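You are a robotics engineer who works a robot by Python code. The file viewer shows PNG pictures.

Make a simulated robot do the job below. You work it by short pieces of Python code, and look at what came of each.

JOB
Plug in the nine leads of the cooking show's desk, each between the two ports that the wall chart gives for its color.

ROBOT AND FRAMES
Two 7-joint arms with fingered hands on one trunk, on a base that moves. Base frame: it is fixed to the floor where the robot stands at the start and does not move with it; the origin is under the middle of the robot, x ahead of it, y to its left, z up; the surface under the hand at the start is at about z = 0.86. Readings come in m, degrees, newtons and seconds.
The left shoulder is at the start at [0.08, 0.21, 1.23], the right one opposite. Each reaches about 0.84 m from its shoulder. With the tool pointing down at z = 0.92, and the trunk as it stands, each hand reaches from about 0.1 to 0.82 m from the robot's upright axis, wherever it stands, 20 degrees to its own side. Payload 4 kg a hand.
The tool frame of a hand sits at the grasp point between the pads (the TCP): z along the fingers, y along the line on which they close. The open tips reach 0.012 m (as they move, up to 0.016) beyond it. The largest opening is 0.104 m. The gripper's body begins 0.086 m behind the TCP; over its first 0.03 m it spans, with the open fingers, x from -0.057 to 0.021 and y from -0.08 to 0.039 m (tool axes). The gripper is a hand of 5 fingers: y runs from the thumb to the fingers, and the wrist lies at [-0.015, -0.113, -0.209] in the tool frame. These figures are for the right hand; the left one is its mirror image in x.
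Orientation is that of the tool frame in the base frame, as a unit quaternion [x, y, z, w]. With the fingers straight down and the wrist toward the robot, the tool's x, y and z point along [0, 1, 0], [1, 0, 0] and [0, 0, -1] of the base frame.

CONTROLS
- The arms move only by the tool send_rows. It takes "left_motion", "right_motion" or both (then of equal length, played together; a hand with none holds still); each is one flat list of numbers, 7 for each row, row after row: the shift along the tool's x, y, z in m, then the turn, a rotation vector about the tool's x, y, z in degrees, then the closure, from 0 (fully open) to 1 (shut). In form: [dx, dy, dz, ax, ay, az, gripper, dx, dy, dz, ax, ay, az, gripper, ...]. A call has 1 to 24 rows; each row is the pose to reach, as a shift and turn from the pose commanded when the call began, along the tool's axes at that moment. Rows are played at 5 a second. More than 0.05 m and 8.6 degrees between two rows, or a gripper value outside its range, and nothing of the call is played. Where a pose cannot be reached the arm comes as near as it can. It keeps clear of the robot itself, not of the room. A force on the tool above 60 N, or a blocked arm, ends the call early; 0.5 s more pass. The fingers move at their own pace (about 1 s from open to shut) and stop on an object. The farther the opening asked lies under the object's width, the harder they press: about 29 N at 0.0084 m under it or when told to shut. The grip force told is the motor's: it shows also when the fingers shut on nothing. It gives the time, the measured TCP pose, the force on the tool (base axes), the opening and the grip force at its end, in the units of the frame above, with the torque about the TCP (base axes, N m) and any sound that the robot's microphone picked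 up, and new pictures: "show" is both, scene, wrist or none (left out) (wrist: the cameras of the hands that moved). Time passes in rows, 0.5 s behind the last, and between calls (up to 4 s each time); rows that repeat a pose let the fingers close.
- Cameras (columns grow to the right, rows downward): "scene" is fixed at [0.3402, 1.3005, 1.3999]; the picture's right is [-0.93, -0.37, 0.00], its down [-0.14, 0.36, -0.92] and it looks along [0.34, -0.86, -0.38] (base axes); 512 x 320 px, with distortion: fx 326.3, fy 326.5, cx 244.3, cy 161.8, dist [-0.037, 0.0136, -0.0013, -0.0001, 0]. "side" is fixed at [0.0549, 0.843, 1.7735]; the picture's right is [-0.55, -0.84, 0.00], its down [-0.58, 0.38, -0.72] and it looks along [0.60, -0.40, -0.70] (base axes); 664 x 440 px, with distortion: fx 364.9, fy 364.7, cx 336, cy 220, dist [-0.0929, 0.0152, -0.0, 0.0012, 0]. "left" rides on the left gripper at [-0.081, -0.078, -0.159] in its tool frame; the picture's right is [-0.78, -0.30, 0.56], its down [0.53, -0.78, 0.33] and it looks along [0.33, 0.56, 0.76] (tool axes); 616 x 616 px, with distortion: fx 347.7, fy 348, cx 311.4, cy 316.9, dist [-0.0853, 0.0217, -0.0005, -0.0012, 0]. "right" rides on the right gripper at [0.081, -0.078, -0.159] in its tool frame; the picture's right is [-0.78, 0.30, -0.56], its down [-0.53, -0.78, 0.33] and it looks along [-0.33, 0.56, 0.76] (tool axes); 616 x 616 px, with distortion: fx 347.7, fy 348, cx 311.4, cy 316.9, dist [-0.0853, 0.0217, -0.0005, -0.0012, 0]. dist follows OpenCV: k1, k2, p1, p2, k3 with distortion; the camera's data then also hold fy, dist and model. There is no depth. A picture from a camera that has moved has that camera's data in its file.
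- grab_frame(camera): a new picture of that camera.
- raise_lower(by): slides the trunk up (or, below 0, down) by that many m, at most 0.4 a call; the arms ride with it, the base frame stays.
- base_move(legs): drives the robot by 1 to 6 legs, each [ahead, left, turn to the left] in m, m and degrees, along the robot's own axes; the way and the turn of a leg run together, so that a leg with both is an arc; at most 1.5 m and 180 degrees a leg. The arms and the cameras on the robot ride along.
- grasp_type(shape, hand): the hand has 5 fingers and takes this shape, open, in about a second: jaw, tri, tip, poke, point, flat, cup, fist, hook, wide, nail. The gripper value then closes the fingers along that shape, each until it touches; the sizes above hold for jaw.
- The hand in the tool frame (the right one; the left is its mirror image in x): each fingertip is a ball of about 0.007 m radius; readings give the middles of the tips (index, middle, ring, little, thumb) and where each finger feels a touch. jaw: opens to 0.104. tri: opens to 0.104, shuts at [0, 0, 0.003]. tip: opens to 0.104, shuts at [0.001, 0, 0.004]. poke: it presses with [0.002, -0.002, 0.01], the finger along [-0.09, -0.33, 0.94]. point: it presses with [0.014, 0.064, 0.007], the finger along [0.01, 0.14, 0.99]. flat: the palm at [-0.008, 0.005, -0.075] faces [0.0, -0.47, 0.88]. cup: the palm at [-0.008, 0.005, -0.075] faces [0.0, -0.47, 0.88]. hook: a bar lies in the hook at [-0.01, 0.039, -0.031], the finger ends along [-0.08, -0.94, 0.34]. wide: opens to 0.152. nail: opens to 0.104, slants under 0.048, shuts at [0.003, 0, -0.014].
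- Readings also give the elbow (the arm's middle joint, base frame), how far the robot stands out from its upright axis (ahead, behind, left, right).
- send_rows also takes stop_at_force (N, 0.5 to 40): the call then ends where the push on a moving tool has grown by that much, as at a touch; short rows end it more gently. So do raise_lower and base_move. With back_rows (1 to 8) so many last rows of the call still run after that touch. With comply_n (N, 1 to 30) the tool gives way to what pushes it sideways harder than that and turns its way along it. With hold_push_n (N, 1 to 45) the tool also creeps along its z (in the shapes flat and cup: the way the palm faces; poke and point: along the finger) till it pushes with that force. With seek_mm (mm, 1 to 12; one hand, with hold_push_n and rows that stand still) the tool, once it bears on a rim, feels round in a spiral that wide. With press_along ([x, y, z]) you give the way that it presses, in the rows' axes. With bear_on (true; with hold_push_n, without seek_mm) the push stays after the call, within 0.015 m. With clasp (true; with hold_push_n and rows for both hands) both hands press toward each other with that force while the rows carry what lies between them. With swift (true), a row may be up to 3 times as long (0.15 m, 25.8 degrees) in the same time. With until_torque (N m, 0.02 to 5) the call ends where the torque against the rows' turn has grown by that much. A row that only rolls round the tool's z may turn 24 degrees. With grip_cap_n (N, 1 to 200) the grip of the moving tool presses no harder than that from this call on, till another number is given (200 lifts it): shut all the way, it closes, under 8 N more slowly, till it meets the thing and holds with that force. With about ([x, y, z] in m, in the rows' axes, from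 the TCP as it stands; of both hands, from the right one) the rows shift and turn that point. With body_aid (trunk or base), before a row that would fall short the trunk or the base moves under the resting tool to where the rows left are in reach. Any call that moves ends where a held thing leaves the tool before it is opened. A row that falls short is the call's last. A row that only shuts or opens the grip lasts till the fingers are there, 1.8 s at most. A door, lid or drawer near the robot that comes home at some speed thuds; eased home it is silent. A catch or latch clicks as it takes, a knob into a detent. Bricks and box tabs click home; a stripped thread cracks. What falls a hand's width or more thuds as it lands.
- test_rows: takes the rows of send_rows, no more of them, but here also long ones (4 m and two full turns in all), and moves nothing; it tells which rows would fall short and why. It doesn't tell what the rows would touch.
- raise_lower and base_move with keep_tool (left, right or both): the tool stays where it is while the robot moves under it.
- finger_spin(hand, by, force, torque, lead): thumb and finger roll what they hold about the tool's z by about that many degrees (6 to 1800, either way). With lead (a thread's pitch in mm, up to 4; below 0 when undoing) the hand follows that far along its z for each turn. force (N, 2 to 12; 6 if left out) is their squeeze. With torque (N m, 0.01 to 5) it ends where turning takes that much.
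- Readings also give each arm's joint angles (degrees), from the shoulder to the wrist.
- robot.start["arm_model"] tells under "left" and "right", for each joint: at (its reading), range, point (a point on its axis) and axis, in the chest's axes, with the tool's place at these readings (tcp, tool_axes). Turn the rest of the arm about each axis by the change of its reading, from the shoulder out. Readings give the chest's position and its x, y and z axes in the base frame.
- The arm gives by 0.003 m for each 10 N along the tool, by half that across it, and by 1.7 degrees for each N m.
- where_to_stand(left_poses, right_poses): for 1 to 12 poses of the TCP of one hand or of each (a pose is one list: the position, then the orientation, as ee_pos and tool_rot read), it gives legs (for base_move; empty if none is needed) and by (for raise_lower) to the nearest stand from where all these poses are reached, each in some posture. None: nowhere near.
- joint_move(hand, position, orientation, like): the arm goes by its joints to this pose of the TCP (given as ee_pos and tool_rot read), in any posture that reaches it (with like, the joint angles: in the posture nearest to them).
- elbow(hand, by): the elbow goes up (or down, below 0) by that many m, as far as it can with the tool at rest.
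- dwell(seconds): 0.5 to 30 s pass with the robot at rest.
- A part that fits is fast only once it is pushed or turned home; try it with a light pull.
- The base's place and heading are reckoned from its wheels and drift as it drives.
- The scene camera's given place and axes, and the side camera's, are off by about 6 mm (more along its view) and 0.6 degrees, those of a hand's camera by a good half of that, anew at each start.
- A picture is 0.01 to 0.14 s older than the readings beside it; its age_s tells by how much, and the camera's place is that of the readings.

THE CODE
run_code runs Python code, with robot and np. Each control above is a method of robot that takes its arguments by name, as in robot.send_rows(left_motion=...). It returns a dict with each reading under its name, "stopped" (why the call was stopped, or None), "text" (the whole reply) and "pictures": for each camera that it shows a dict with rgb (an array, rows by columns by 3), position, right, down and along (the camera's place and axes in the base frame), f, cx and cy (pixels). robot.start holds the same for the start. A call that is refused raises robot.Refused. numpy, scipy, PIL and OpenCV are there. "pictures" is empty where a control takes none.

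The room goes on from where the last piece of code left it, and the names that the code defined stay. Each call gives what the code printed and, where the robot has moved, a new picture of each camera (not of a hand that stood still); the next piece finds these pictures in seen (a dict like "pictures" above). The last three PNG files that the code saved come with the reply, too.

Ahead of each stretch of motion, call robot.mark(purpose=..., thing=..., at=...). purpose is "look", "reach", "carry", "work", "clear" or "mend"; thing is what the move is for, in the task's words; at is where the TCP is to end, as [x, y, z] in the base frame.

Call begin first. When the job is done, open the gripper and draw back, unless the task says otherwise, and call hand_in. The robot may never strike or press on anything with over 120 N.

Request:
begin()

```text
The code runs in /workdir/runs/start0.
t: 0.0
left_ee_pos: [0.2749, 0.4046, 1.1326]
left_tool_rot: [0.707, 0.707, -0.001, 0.0]
left_wrist_force: [0.0, 0.2, 0.1]
left_moment: [-0.01, -0.01, 0.0]
left_opening: 0.1034
left_grip_force: 0.1
left_shape: jaw
left_fingertips: [[-0.0063, 0.0581, 0.0033], [0.0111, 0.0589, 0.0042], [0.0278, 0.0603, 0.0003], [0.0435, 0.057, -0.0195], [-0.0001, -0.0588, 0.0019]]
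left_joint angles: [-75.0, -66.5, 143.6, 123.2, 90.8, -110.0, 5.9]
left_elbow: [-0.001, 0.4655, 1.0952]
right_ee_pos: [0.5909, 0.0425, 1.0426]
right_tool_rot: [0.707, 0.707, 0.0, 0.0]
right_wrist_force: [0.7, 0.0, -0.1]
right_moment: [0.02, -0.02, 0.02]
right_opening: 0.1035
right_grip_force: 0.1
right_shape: jaw
right_fingertips: [[0.0053, 0.058, 0.0028], [-0.0116, 0.0594, 0.0041], [-0.0283, 0.0592, 0.0], [-0.0428, 0.0574, -0.0186], [-0.0003, -0.0591, 0.0018]]
right_joint angles: [-26.5, 56.8, -7.2, 72.4, -12.8, -96.7, 27.0]
right_elbow: [0.2934, -0.108, 1.0494]
trunk travel left (down, up): [-0.605, 0.235]
robot x, y, heading: [-0.0001, 0.0028, 0.1]
stands out: [0.667, 0.27, 0.528, 0.295]
chest position: [0.0025, 0.0031, 1.2291]
chest axes: [[1.0, 0.0, -0.0019], [0.0, 1.0, -0.0016], [0.0019, 0.0016, 1.0]]
at 0 s; pictures: scene, right, left, side
```

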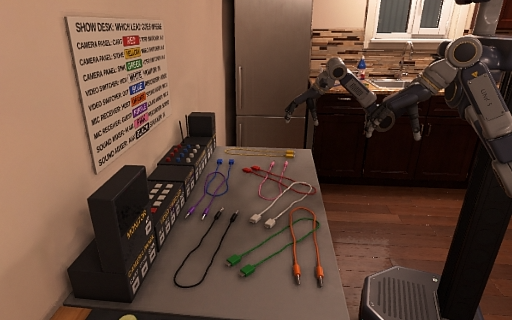

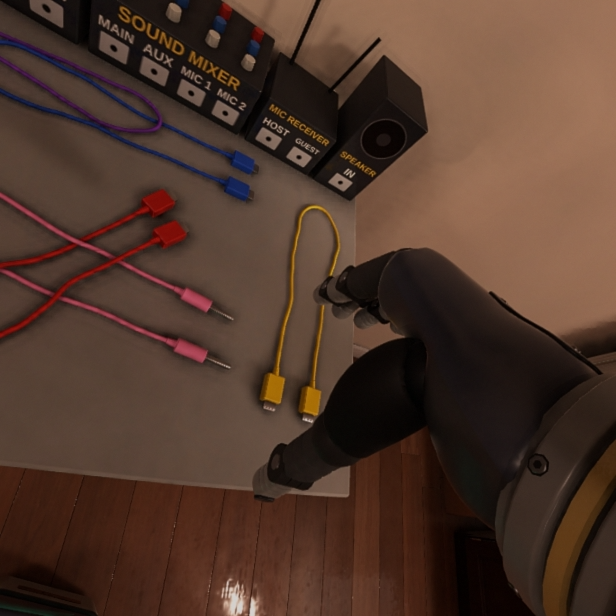

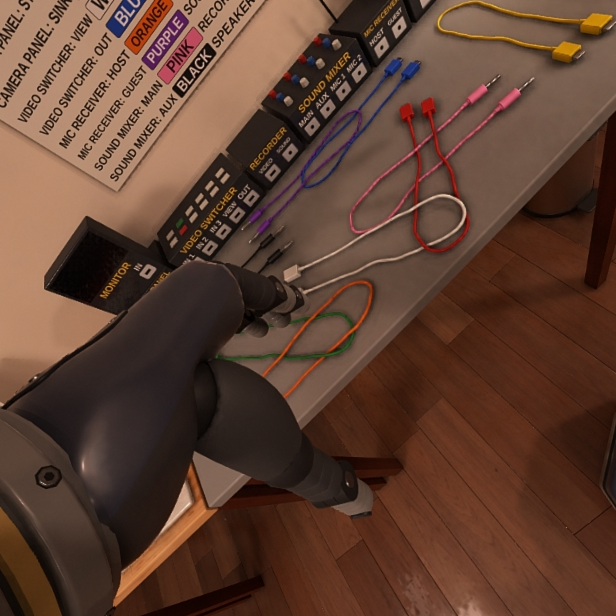

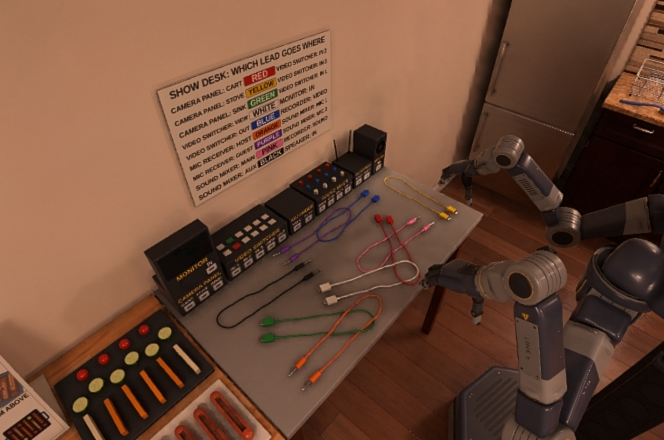

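```python
import numpy as np, cv2, json, os
from PIL import Image
print(robot.start.keys())
P=robot.start['pictures']
for k,v in P.items():
    print(k,{a:(b if a!='rgb' else b.shape) for a,b in v.items()})
print(json.dumps(robot.start['arm_model'],default=lambda o:o.tolist()))
def crop(pic,box,s,name):
    im=Image.fromarray(pic['rgb']).crop(box)
    im=im.resize((int(im.width*s),int(im.height*s)),Image.LANCZOS); im.save(name)
crop(P['side'],(140,20,350,220),5,'a.png')
crop(P['scene'],(55,5,185,180),6,'b.png')
crop(P['left'],(0,0,330,330),3,'c.png')
print([a for a in dir(robot) if not a.startswith('_')])
```

```text
dict_keys(['stopped', 'text', 't', 'left_ee_pos', 'left_tool_rot', 'left_wrist_force', 'left_moment', 'left_opening', 'left_grip_force', 'left_shape', 'left_fingertips', 'left_joint angles', 'left_elbow', 'right_ee_pos', 'right_tool_rot', 'right_wrist_force', 'right_moment', 'right_opening', 'right_grip_force', 'right_shape', 'right_fingertips', 'right_joint angles', 'right_elbow', 'trunk travel left (down, up)', 'robot x, y, heading', 'stands out', 'chest position', 'chest axes', 'pictures', 'arm_model'])
scene {'position': array([0.3402, 1.3005, 1.3999]), 'right': array([-0.9308, -0.3655,  0.    ]), 'down': array([-0.1406,  0.3581, -0.9231]), 'along': array([ 0.3374, -0.8592, -0.3847]), 'f': 326.3, 'cx': 244.3, 'cy': 161.8, 'fy': 326.5, 'dist': array([-0.037 ,  0.0136, -0.0013, -0.0001,  0.    ]), 'model': 'radial', 'age_s': 0.023, 'rgb': (320, 512, 3)}
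right {'position': array([0.5138, 0.124 , 1.1996]), 'right': array([ 0.2969, -0.7746,  0.5585]), 'down': array([-0.7768, -0.5361, -0.3306]), 'along': array([ 0.5554, -0.3357, -0.7608]), 'f': 347.7, 'cx': 311.4, 'cy': 316.9, 'fy': 348.0, 'dist': array([-0.0853,  0.0217, -0.0005, -0.0012,  0.    ]), 'model': 'radial', 'age_s': 0.02, 'rgb': (616, 616, 3)}
left {'position': array([0.1978, 0.3235, 1.2943]), 'right': array([-0.2978, -0.777 , -0.5545]), 'down': array([-0.7781,  0.5341, -0.3305]), 'along': array([ 0.5529,  0.3332, -0.7637]), 'f': 347.7, 'cx': 311.4, 'cy': 316.9, 'fy': 348.0, 'dist': array([-0.0853,  0.0217, -0.0005, -0.0012,  0.    ]), 'model': 'radial', 'age_s': 0.044, 'rgb': (616, 616, 3)}
side {'position': array([0.0549, 0.843 , 1.7735]), 'right': array([-0.5498, -0.8353,  0.    ]), 'down': array([-0.5806,  0.3822, -0.7189]), 'along': array([ 0.6005, -0.3952, -0.6951]), 'f': 364.9, 'cx': 336.0, 'cy': 220.0, 'fy': 364.7, 'dist': array([-0.0929,  0.0152, -0.    ,  0.0012,  0.    ]), 'model': 'radial', 'age_s': 0.019, 'rgb': (440, 664, 3)}
{"left": {"at": [-74.99, -66.49, 143.57, 123.17, 90.85, -110.0, 5.94], "range": [[-107.0, 107.0], [-66.0, 124.0], [-147.0, 147.0], [2.0, 147.0], [-164.0, 164.0], [-115.0, 115.0], [-172.0, 172.0]], "point": [[0.0775, 0.2079, 0.0706], [0.0776, 0.208, 0.0006], [0.0563, 0.2878, -0.0352], [-0.0032, 0.4647, -0.1336], [0.0472, 0.4354, -0.0547], [0.1571, 0.4155, 0.116], [0.1993, 0.4155, 0.0602]], "axis": [[-0.0019, -0.0016, 1.0], [-0.9659, -0.259, -0.0023], [0.2367, -0.8864, 0.3979], [0.8395, -0.0196, -0.5429], [-0.5388, 0.0977, -0.8367], [-0.0818, -0.9946, -0.0634], [-0.6036, -0.0012, 0.7973]], "slides": [false, false, false, false, false, false, false], "tcp": [0.271, 0.4007, -0.093], "tool_axes": [[-0.0007, 1.0, 0.001], [1.0, 0.0007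, 0.0022], [0.0022, 0.001, -1.0]]}, "right": {"at": [-26.52, 56.82, -7.24, 72.42, -12.8, -96.74, 27.03], "range": [[-107.0, 107.0], [-66.0, 124.0], [-147.0, 147.0], [2.0, 147.0], [-164.0, 164.0], [-115.0, 115.0], [-172.0, 172.0]], "point": [[0.0775, -0.2121, 0.0699], [0.0776, -0.212, -0.0001], [0.1451, -0.1783, -0.0492], [0.294, -0.1067, -0.1803], [0.3432, -0.0684, -0.1046], [0.4726, 0.0235, 0.0236], [0.5149, 0.0235, -0.0322]], "axis": [[0.0019, 0.0016, -1.0], [0.4466, -0.8947, -0.0006], [0.7499, 0.3747, -0.5452], [0.5045, -0.857, 0.1051], [0.6343, 0.4505, 0.6282], [0.3622, -0.8911, 0.2733], [0.6038, 0.0009, -0.7971]], "slides": [false, false, false, false, false, false, false], "tcp": [0.5866, 0.0387, -0.1853], "tool_axes": [[0.0, 1.0, 0.0012], [1.0, 0.0, 0.0025], [0.0025, 0.0012, -1.0]]}}
['Refused', 'start']
at 0 s; pictures: a.png, b.png, c.png
```

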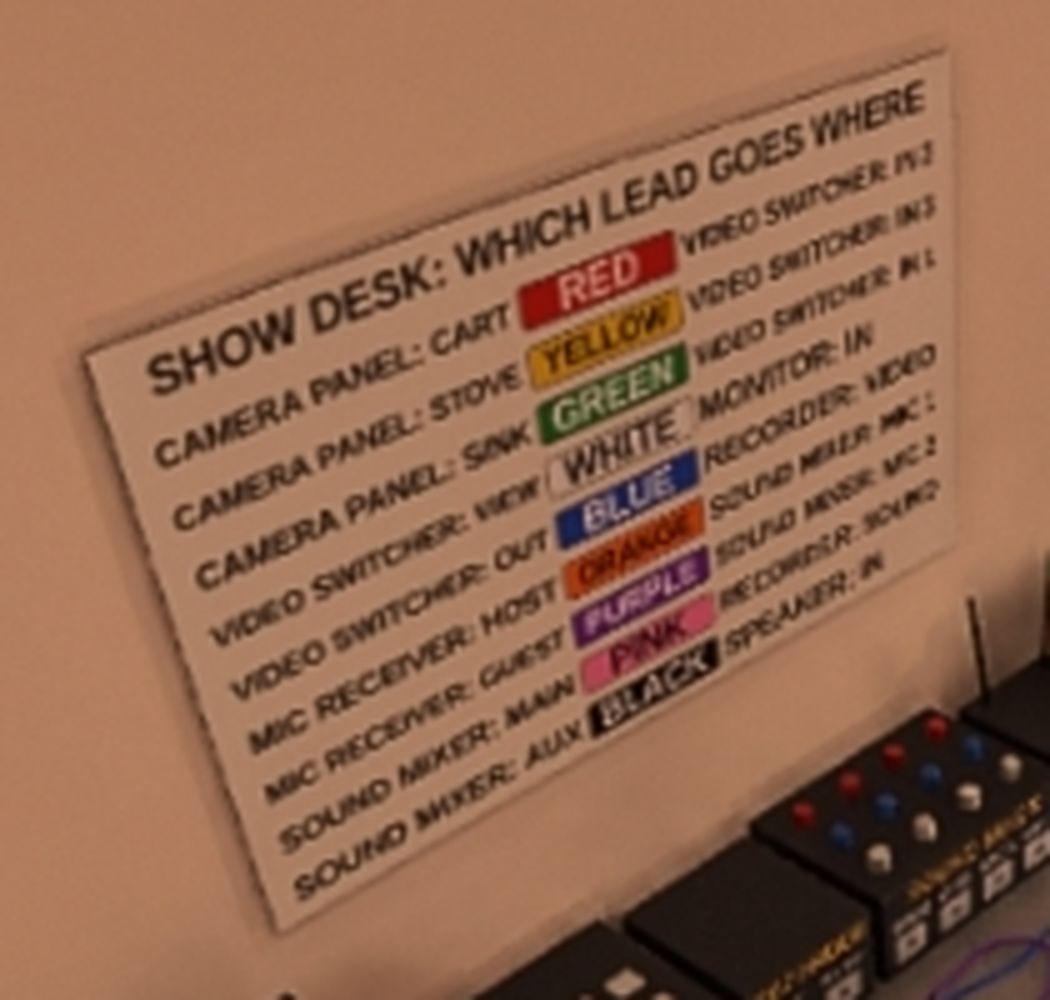

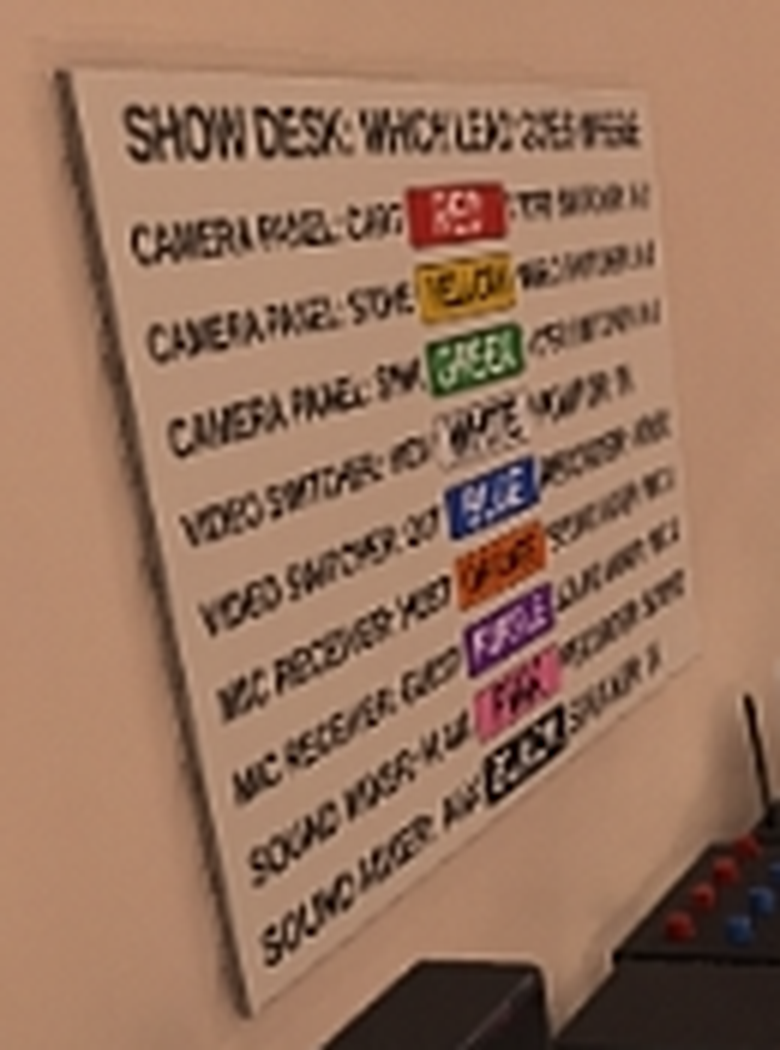

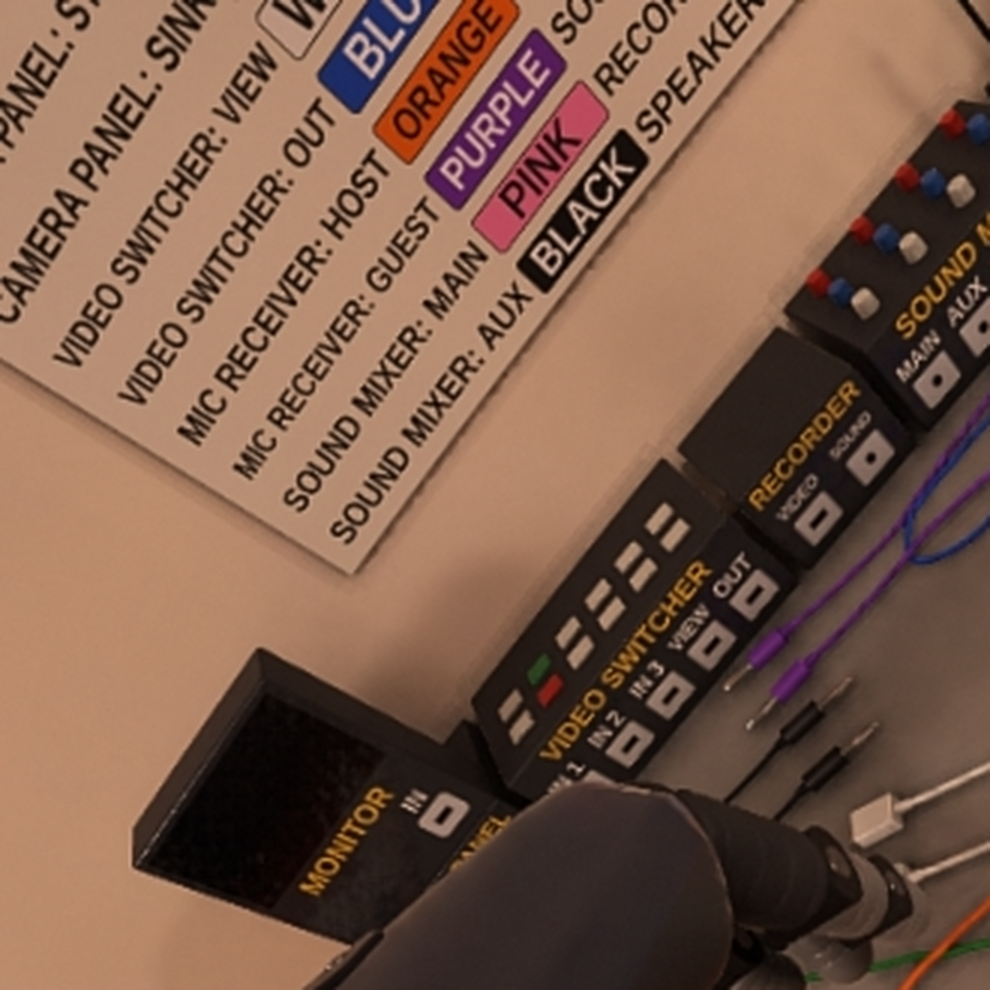

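```python
from scipy.spatial.transform import Rotation as Rot
from scipy.optimize import least_squares
def camR(p):
    M=np.array([p['right'],p['down'],p['along']]); u,s,vt=np.linalg.svd(M); return u@vt
def K_(p): return np.array([[p['f'],0,p['cx']],[0,p['fy'],p['cy']],[0,0,1.]])
def proj(p,X):
    X=np.asarray(X,float); sh=X.shape[:-1]
    c=(X.reshape(-1,3)-p['position'])@camR(p).T
    x=c[:,0]/c[:,2]; y=c[:,1]/c[:,2]; k1,k2,p1,p2,k3=p['dist']
    r2=x*x+y*y; d=1+k1*r2+k2*r2*r2+k3*r2**3
    xd=x*d+2*p1*x*y+p2*(r2+2*x*x); yd=y*d+p1*(r2+2*y*y)+2*p2*x*y
    uv=np.stack([p['f']*xd+p['cx'],p['fy']*yd+p['cy']],-1)
    uv[(c[:,2]<=0)]=-1e4
    return uv.reshape(sh+(2,))
def ray(p,uv):
    n=cv2.undistortPointsIter(np.array(uv,float).reshape(-1,1,2),K_(p),np.array(p['dist']),None,None,(3,50,1e-9)).reshape(2)
    d=camR(p).T@np.array([n[0],n[1],1.]); return d/np.linalg.norm(d)
def onplane(p,uv,val,ax=2):
    d=ray(p,uv); t=(val-p['position'][ax])/d[ax]; return p['position']+t*d
def tri(obs):
    A=np.zeros((3,3)); b=np.zeros(3)
    for p,uv in obs:
        d=ray(p,uv); M=np.eye(3)-np.outer(d,d); A+=M; b+=M@p['position']
    X=np.linalg.solve(A,b)
    return X,[np.round(proj(p,X)-np.array(uv),1) for p,uv in obs]
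def rectify(p,O,U,V,w,h,res):
    # pixel (i,j) -> O + U*i*res + V*j*res
    ii,jj=np.meshgrid(np.arange(w),np.arange(h))
    X=np.array(O)+ii[...,None]*res*np.array(U)+jj[...,None]*res*np.array(V)
    uv=proj(p,X).astype(np.float32)
    return cv2.remap(p['rgb'],uv[...,0],uv[...,1],cv2.INTER_CUBIC)
def gam(im,g=0.7): return (255*(im/255.)**g).astype(np.uint8)
def top(p,z=0.865,x=(0.3,1.0),y=(-0.35,0.95),res=0.001,step=0.1,g=0.75):
    w=int((y[1]-y[0])/res); h=int((x[1]-x[0])/res)
    im=gam(rectify(p,[x[1],y[1],z],[0,-1,0],[-1,0,0],w,h,res),g).copy()
    for xx in np.arange(np.ceil(x[0]/step-1e-6)*step,x[1],step):
        j=int(round((x[1]-xx)/res)); ov=im.copy(); cv2.line(ov,(0,j),(w,j),(0,255,255),1); im=cv2.addWeighted(ov,0.3,im,0.7,0); cv2.putText(im,'%.2f'%xx,(2,j-2),0,0.45,(0,255,255),1)
    for yy in np.arange(np.ceil(y[0]/step-1e-6)*step,y[1],step):
        i=int(round((y[1]-yy)/res)); ov=im.copy(); cv2.line(ov,(i,0),(i,h),(0,255,255),1); im=cv2.addWeighted(ov,0.3,im,0.7,0); cv2.putText(im,'%.2f'%yy,(i+2,12),0,0.45,(0,255,255),1)
    return im
def save(im,n): Image.fromarray(im).save(n)
save(top(P['side']),'a.png'); save(top(P['left']),'b.png'); save(top(P['right']),'c.png')
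```

```text
at 0 s; pictures: a.png, b.png, c.png
```

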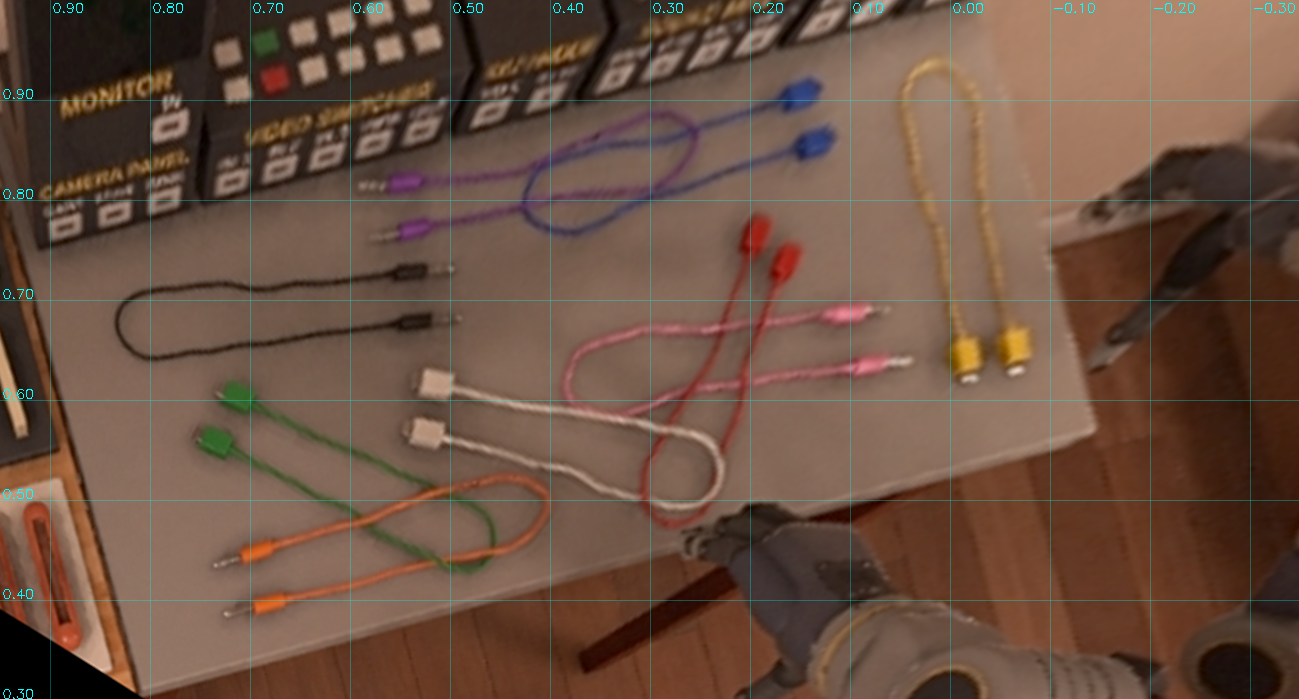

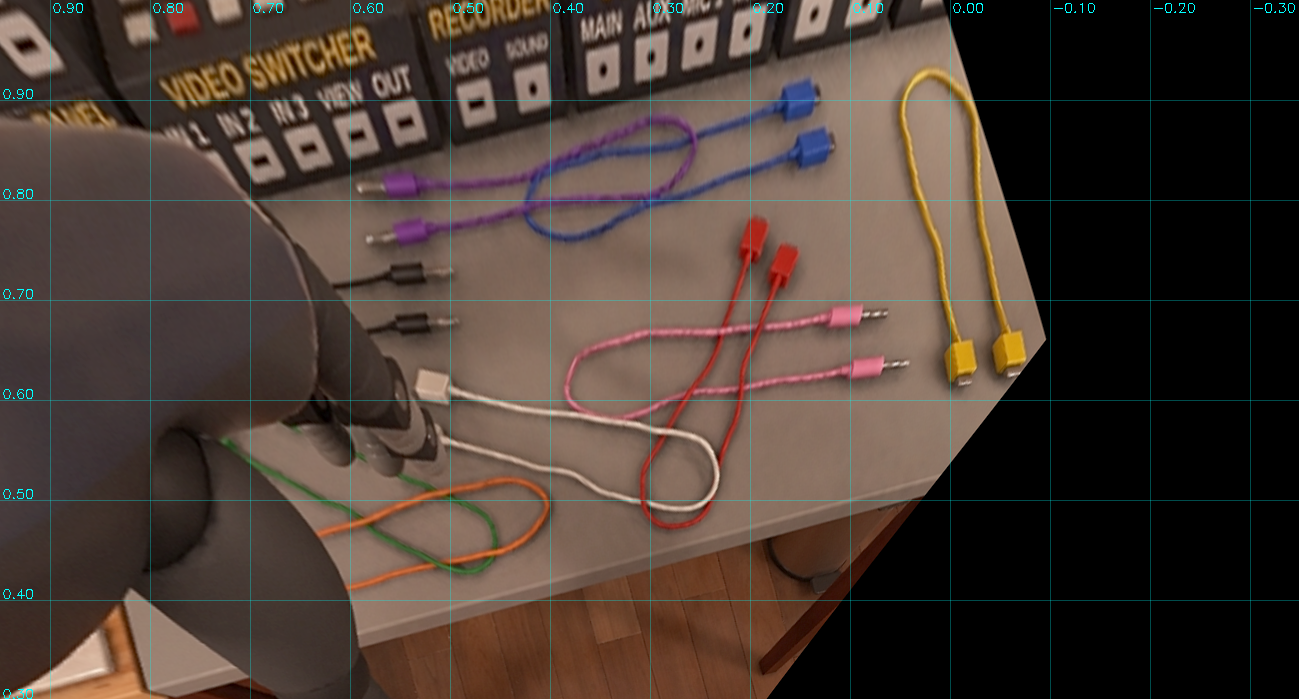

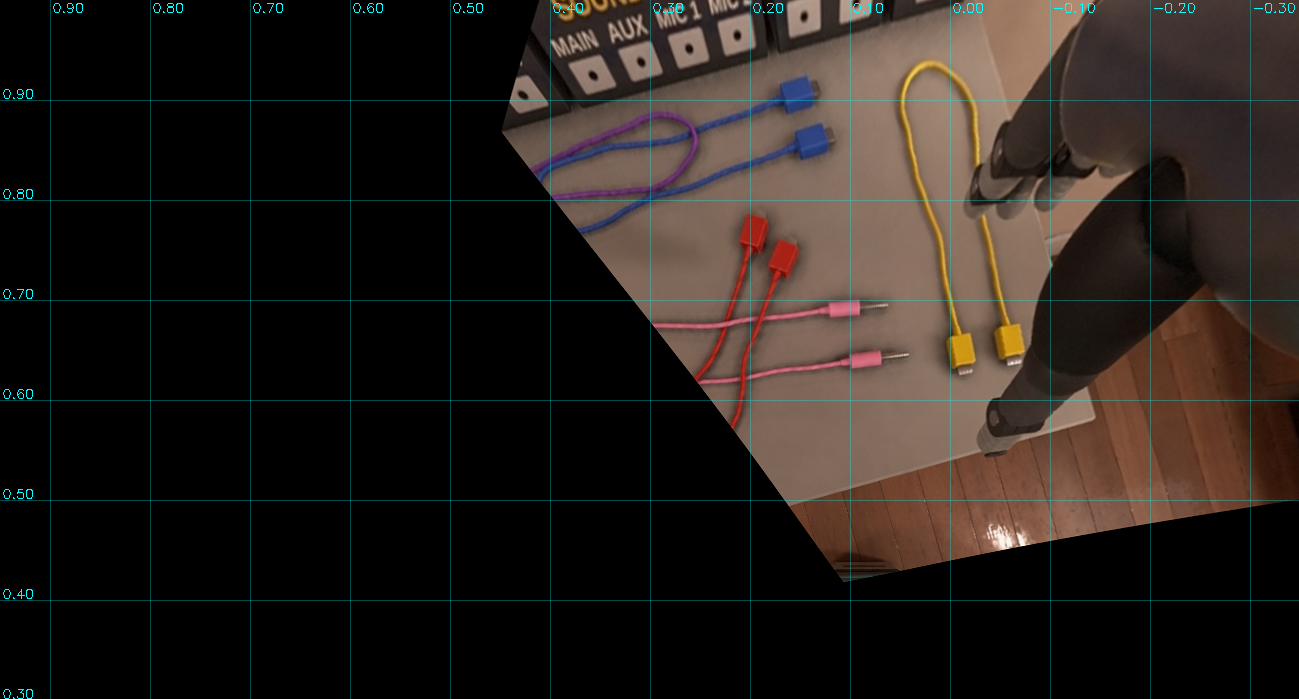

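```python
crop(P['right'],(120,130,350,440),4,'a.png')
crop(P['right'],(80,0,400,210),4,'b.png')
crop(P['left'],(120,120,330,310),5,'c.png')
```

```text
at 0 s; pictures: a.png, b.png, c.png
```

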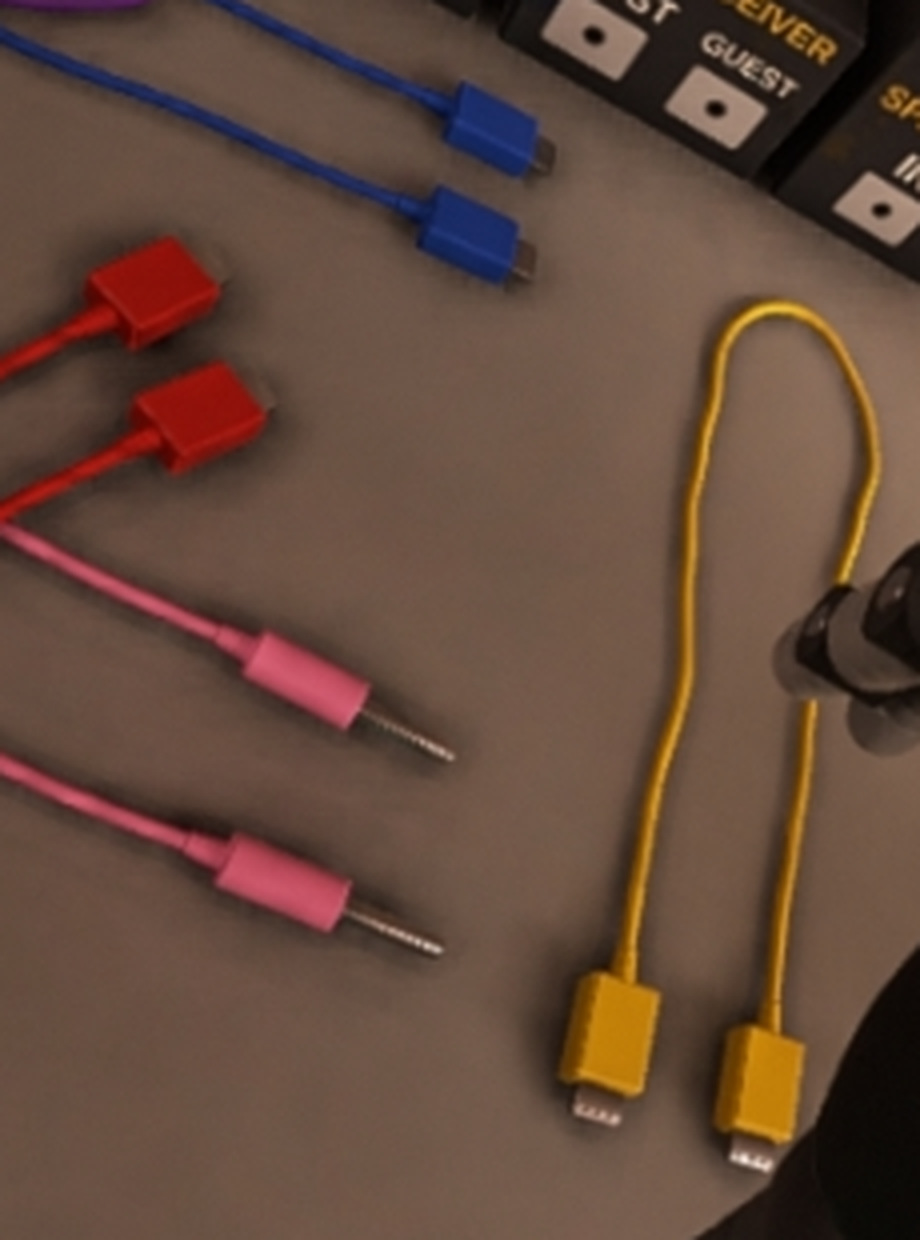

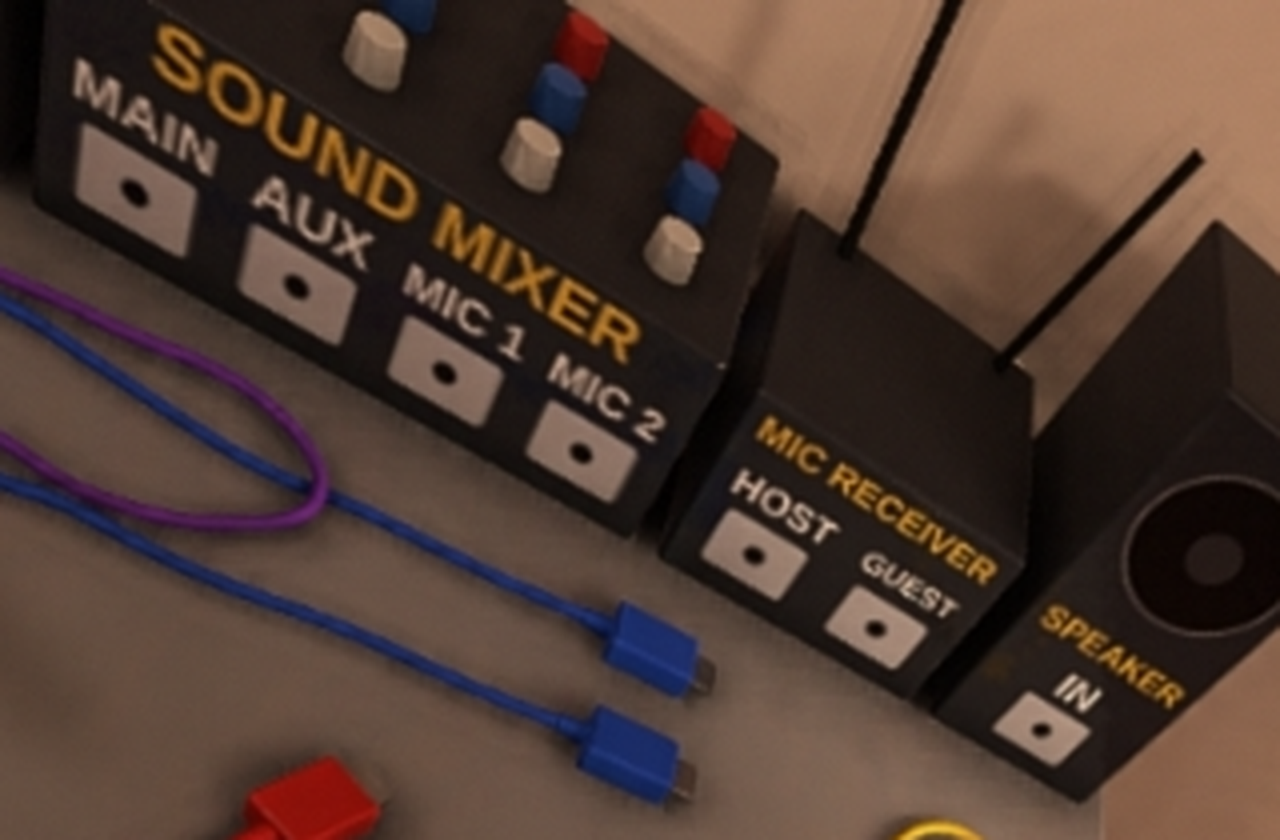

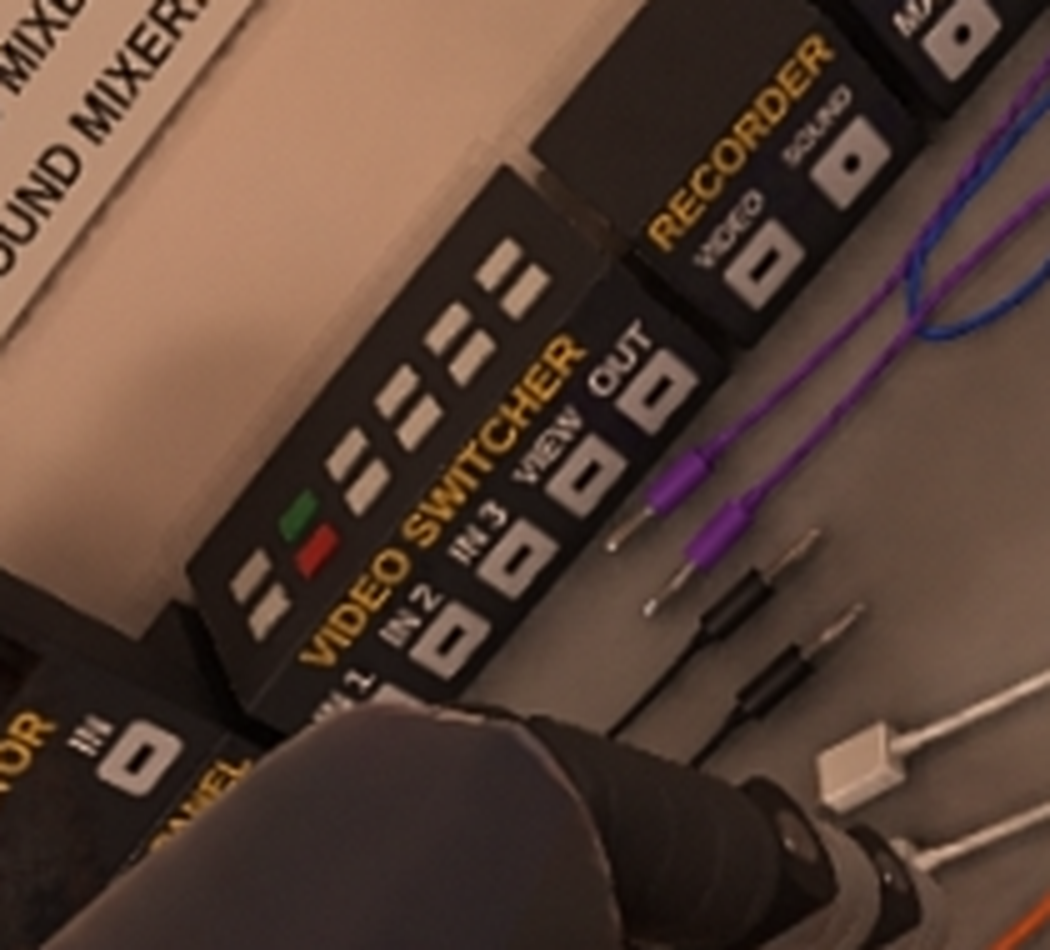

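```python
from scipy import ndimage as ndi
def holes(p,thr_lo=0.55):
    g=p['rgb'].astype(float).mean(2)
    big=cv2.morphologyEx(g,cv2.MORPH_CLOSE,np.ones((7,7)))
    d=big-g
    m=(d>45)&(big>85)
    lab,n=ndi.label(m); out=[]
    for i in range(1,n+1):
        yy,xx=np.nonzero(lab==i)
        if 3<=len(yy)<=60:
            w=d[yy,xx]; out.append((np.sum(xx*w)/w.sum(),np.sum(yy*w)/w.sum(),len(yy)))
    return out
def refine_dark(p,uv,r=3.2):
    g=p['rgb'].astype(float).mean(2); u,v=uv
    for it in range(5):
        xs,ys=np.meshgrid(np.linspace(-r,r,21),np.linspace(-r,r,21)); m=xs**2+ys**2<=r*r
        val=ndi.map_coordinates(g,[v+ys[m],u+xs[m]],order=1)
        w=np.clip(np.percentile(val,75)-val,0,None)**2
        u+=np.sum(w*xs[m])/w.sum(); v+=np.sum(w*ys[m])/w.sum()
    return np.array([u,v])
R0={'MAIN':(113.3,47.5),'AUX':(153.7,71),'MIC1':(190.7,93),'MIC2':(224.7,113),'HOST':(268,138.5),'GUEST':(298.5,156.7),'SPK':(340,182)}
R0={k:refine_dark(P['right'],v) for k,v in R0.items()}
print(R0)
crop(P['left'],(270,0,440,170),6,'a.png')
crop(P['side'],(140,200,320,330),6,'b.png')
crop(P['scene'],(60,100,240,310),5,'c.png')
```

```text
{'MAIN': array([113.23717451,  47.82527984]), 'AUX': array([153.64787038,  71.27926937]), 'MIC1': array([190.67558191,  92.84628592]), 'MIC2': array([224.83116542, 112.89540089]), 'HOST': array([268.00164689, 138.45482019]), 'GUEST': array([298.47456254, 156.79030371]), 'SPK': array([339.87553759, 182.09973716])}
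at 0 s; pictures: a.png, b.png, c.png
```

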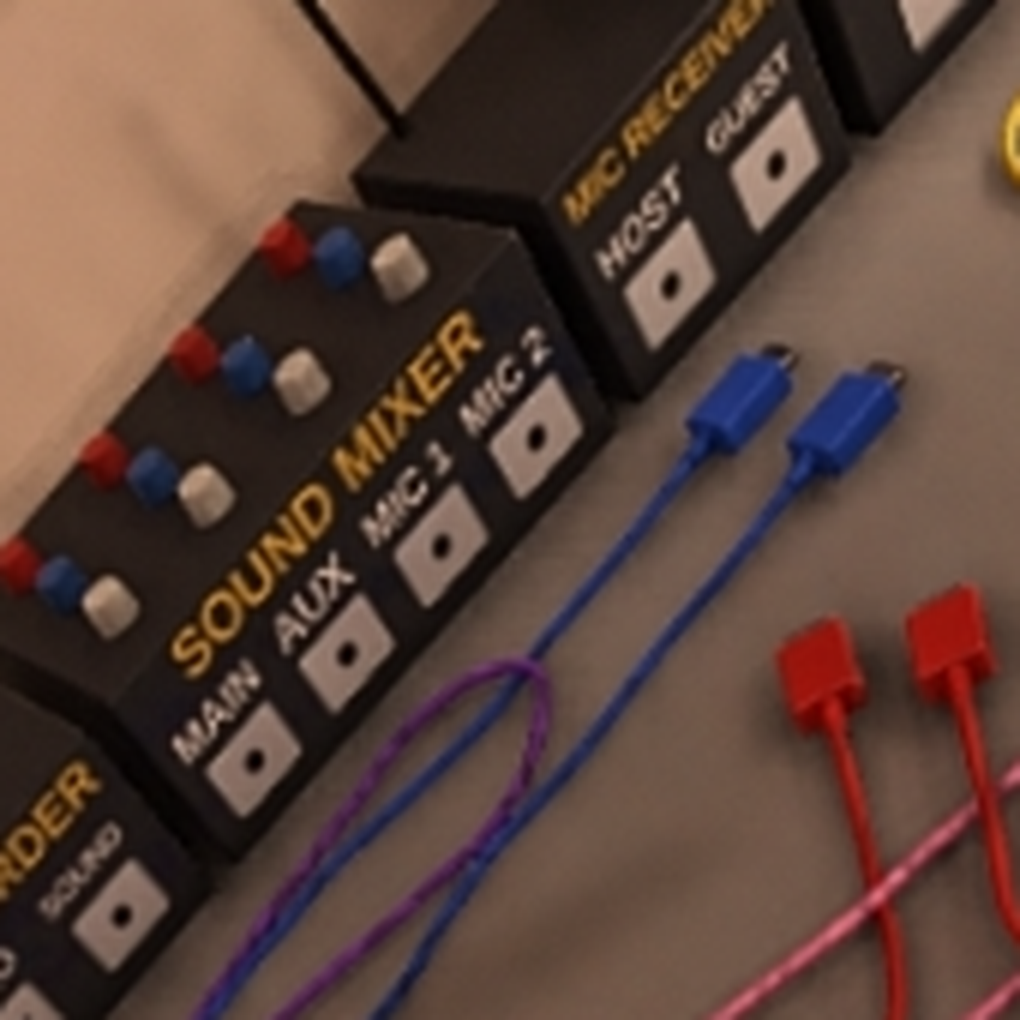

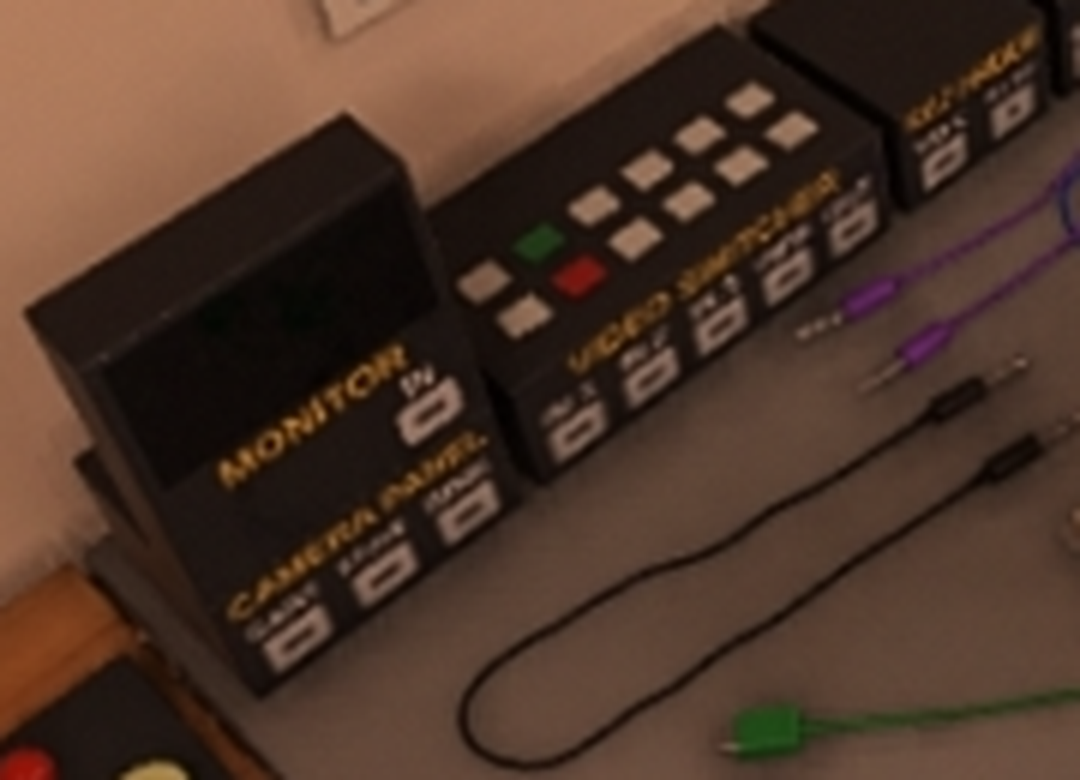

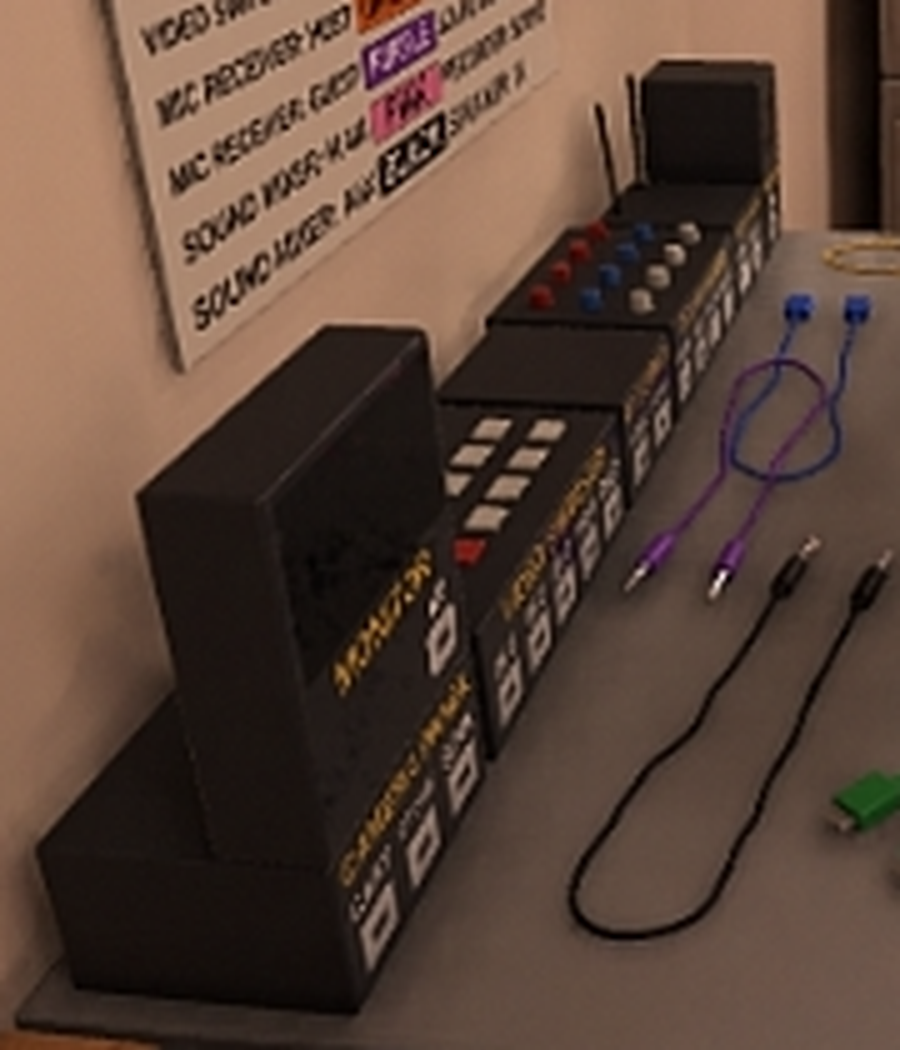

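```python
np.set_printoptions(precision=4,suppress=True,linewidth=160)
L0={'SOUND':(121,915),'MAIN':(254,762),'AUX':(346,655),'MIC1':(441,546),'MIC2':(536,438),'HOST':(671,286),'GUEST':(776,166)}
L0={k:refine_dark(P['left'],(270+v[0]/6-0.42,v[1]/6-0.42),2.6) for k,v in L0.items()}
for k,v in {'VIDEO':(764,265),'OUT':(656,392),'VIEW':(586,474),'IN3':(517,557),'IN2':(450,640),'MON':(140,758)}.items():
    L0[k]=refine_dark(P['left'],(120+v[0]/5-0.4,120+v[1]/5-0.4),2.6)
W={}
for k in R0:
    if k in L0:
        X,e=tri([(P['left'],L0[k]),(P['right'],R0[k])]); W[k]=X; print(k,X,e)
d=W['MAIN']-W['GUEST']; print(np.degrees(np.arctan2(-d[0],d[1])))
S0={'CART':(296,642),'STOVE':(383,576),'SINK':(468,512),'MON':(430,410),'IN1':(577,433),'IN2':(650,376),'IN3':(720,325),'VIEW':(788,275),'OUT':(854,225),'VIDEO':(944,162),'SOUND':(1013,110)}
S0={k:np.array([140+v[0]/6-.42,200+v[1]/6-.42]) for k,v in S0.items()}
for k in S0:
    if k in L0:
        X,e=tri([(P['left'],L0[k]),(P['side'],S0[k])]); W[k]=X; print(k,X,e)
d=W['IN2']-W['GUEST']; print(np.degrees(np.arctan2(-d[0],d[1])))
```

```text
MAIN [0.9058 0.3465 0.8798] [array([-0.2, -0.1]), array([-0. ,  0.5])]
AUX [0.918  0.3003 0.8801] [array([-0.3, -0.2]), array([-0.1,  0.6])]
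MIC1 [0.9294 0.254  0.8808] [array([-0.4, -0.3]), array([-0.1,  0.8])]
MIC2 [0.9408 0.2079 0.8816] [array([-0.5, -0.3]), array([-0.2,  0.9])]
HOST [0.9554 0.1443 0.8833] [array([-0.7, -0.4]), array([-0.2,  1.2])]
GUEST [0.9663 0.0953 0.885 ] [array([-0.9, -0.4]), array([-0.2,  1.4])]
13.529818357680641
MON [0.784  0.7876 0.9635] [array([-0.3, -0.7]), array([0. , 0.6])]
IN2 [0.8159 0.675  0.8822] [array([-0.2, -0.6]), array([0. , 0.4])]
IN3 [0.8282 0.6288 0.882 ] [array([-0.2, -0.6]), array([-0. ,  0.4])]
VIEW [0.8405 0.5821 0.8821] [array([-0.2, -0.6]), array([-0. ,  0.4])]
OUT [0.8526 0.5352 0.883 ] [array([-0.2, -1. ]), array([-0. ,  0.6])]
VIDEO [0.8712 0.4675 0.8816] [array([-0.1, -0.5]), array([-0. ,  0.3])]
SOUND [0.8858 0.4131 0.8819] [array([-0.1, -0.8]), array([-0.1,  0.4])]
14.542406832386362
at 0 s; pictures: none, as the robot has not moved
```

```python
def cropg(pic,box,s,name=None,g=0.75):
    im=gam(pic['rgb'],g)[box[1]:box[3],box[0]:box[2]]
    im=cv2.resize(im,None,fx=s,fy=s,interpolation=cv2.INTER_CUBIC)
    if name: save(im,name)
    return im
cropg(P['left'],(280,95,390,205),9,'a.png')
cropg(P['left'],(335,110,485,265),7,'b.png')
cropg(P['left'],(250,270,385,385),8,'c.png')
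```

```text
at 0 s; pictures: a.png, b.png, c.png
```

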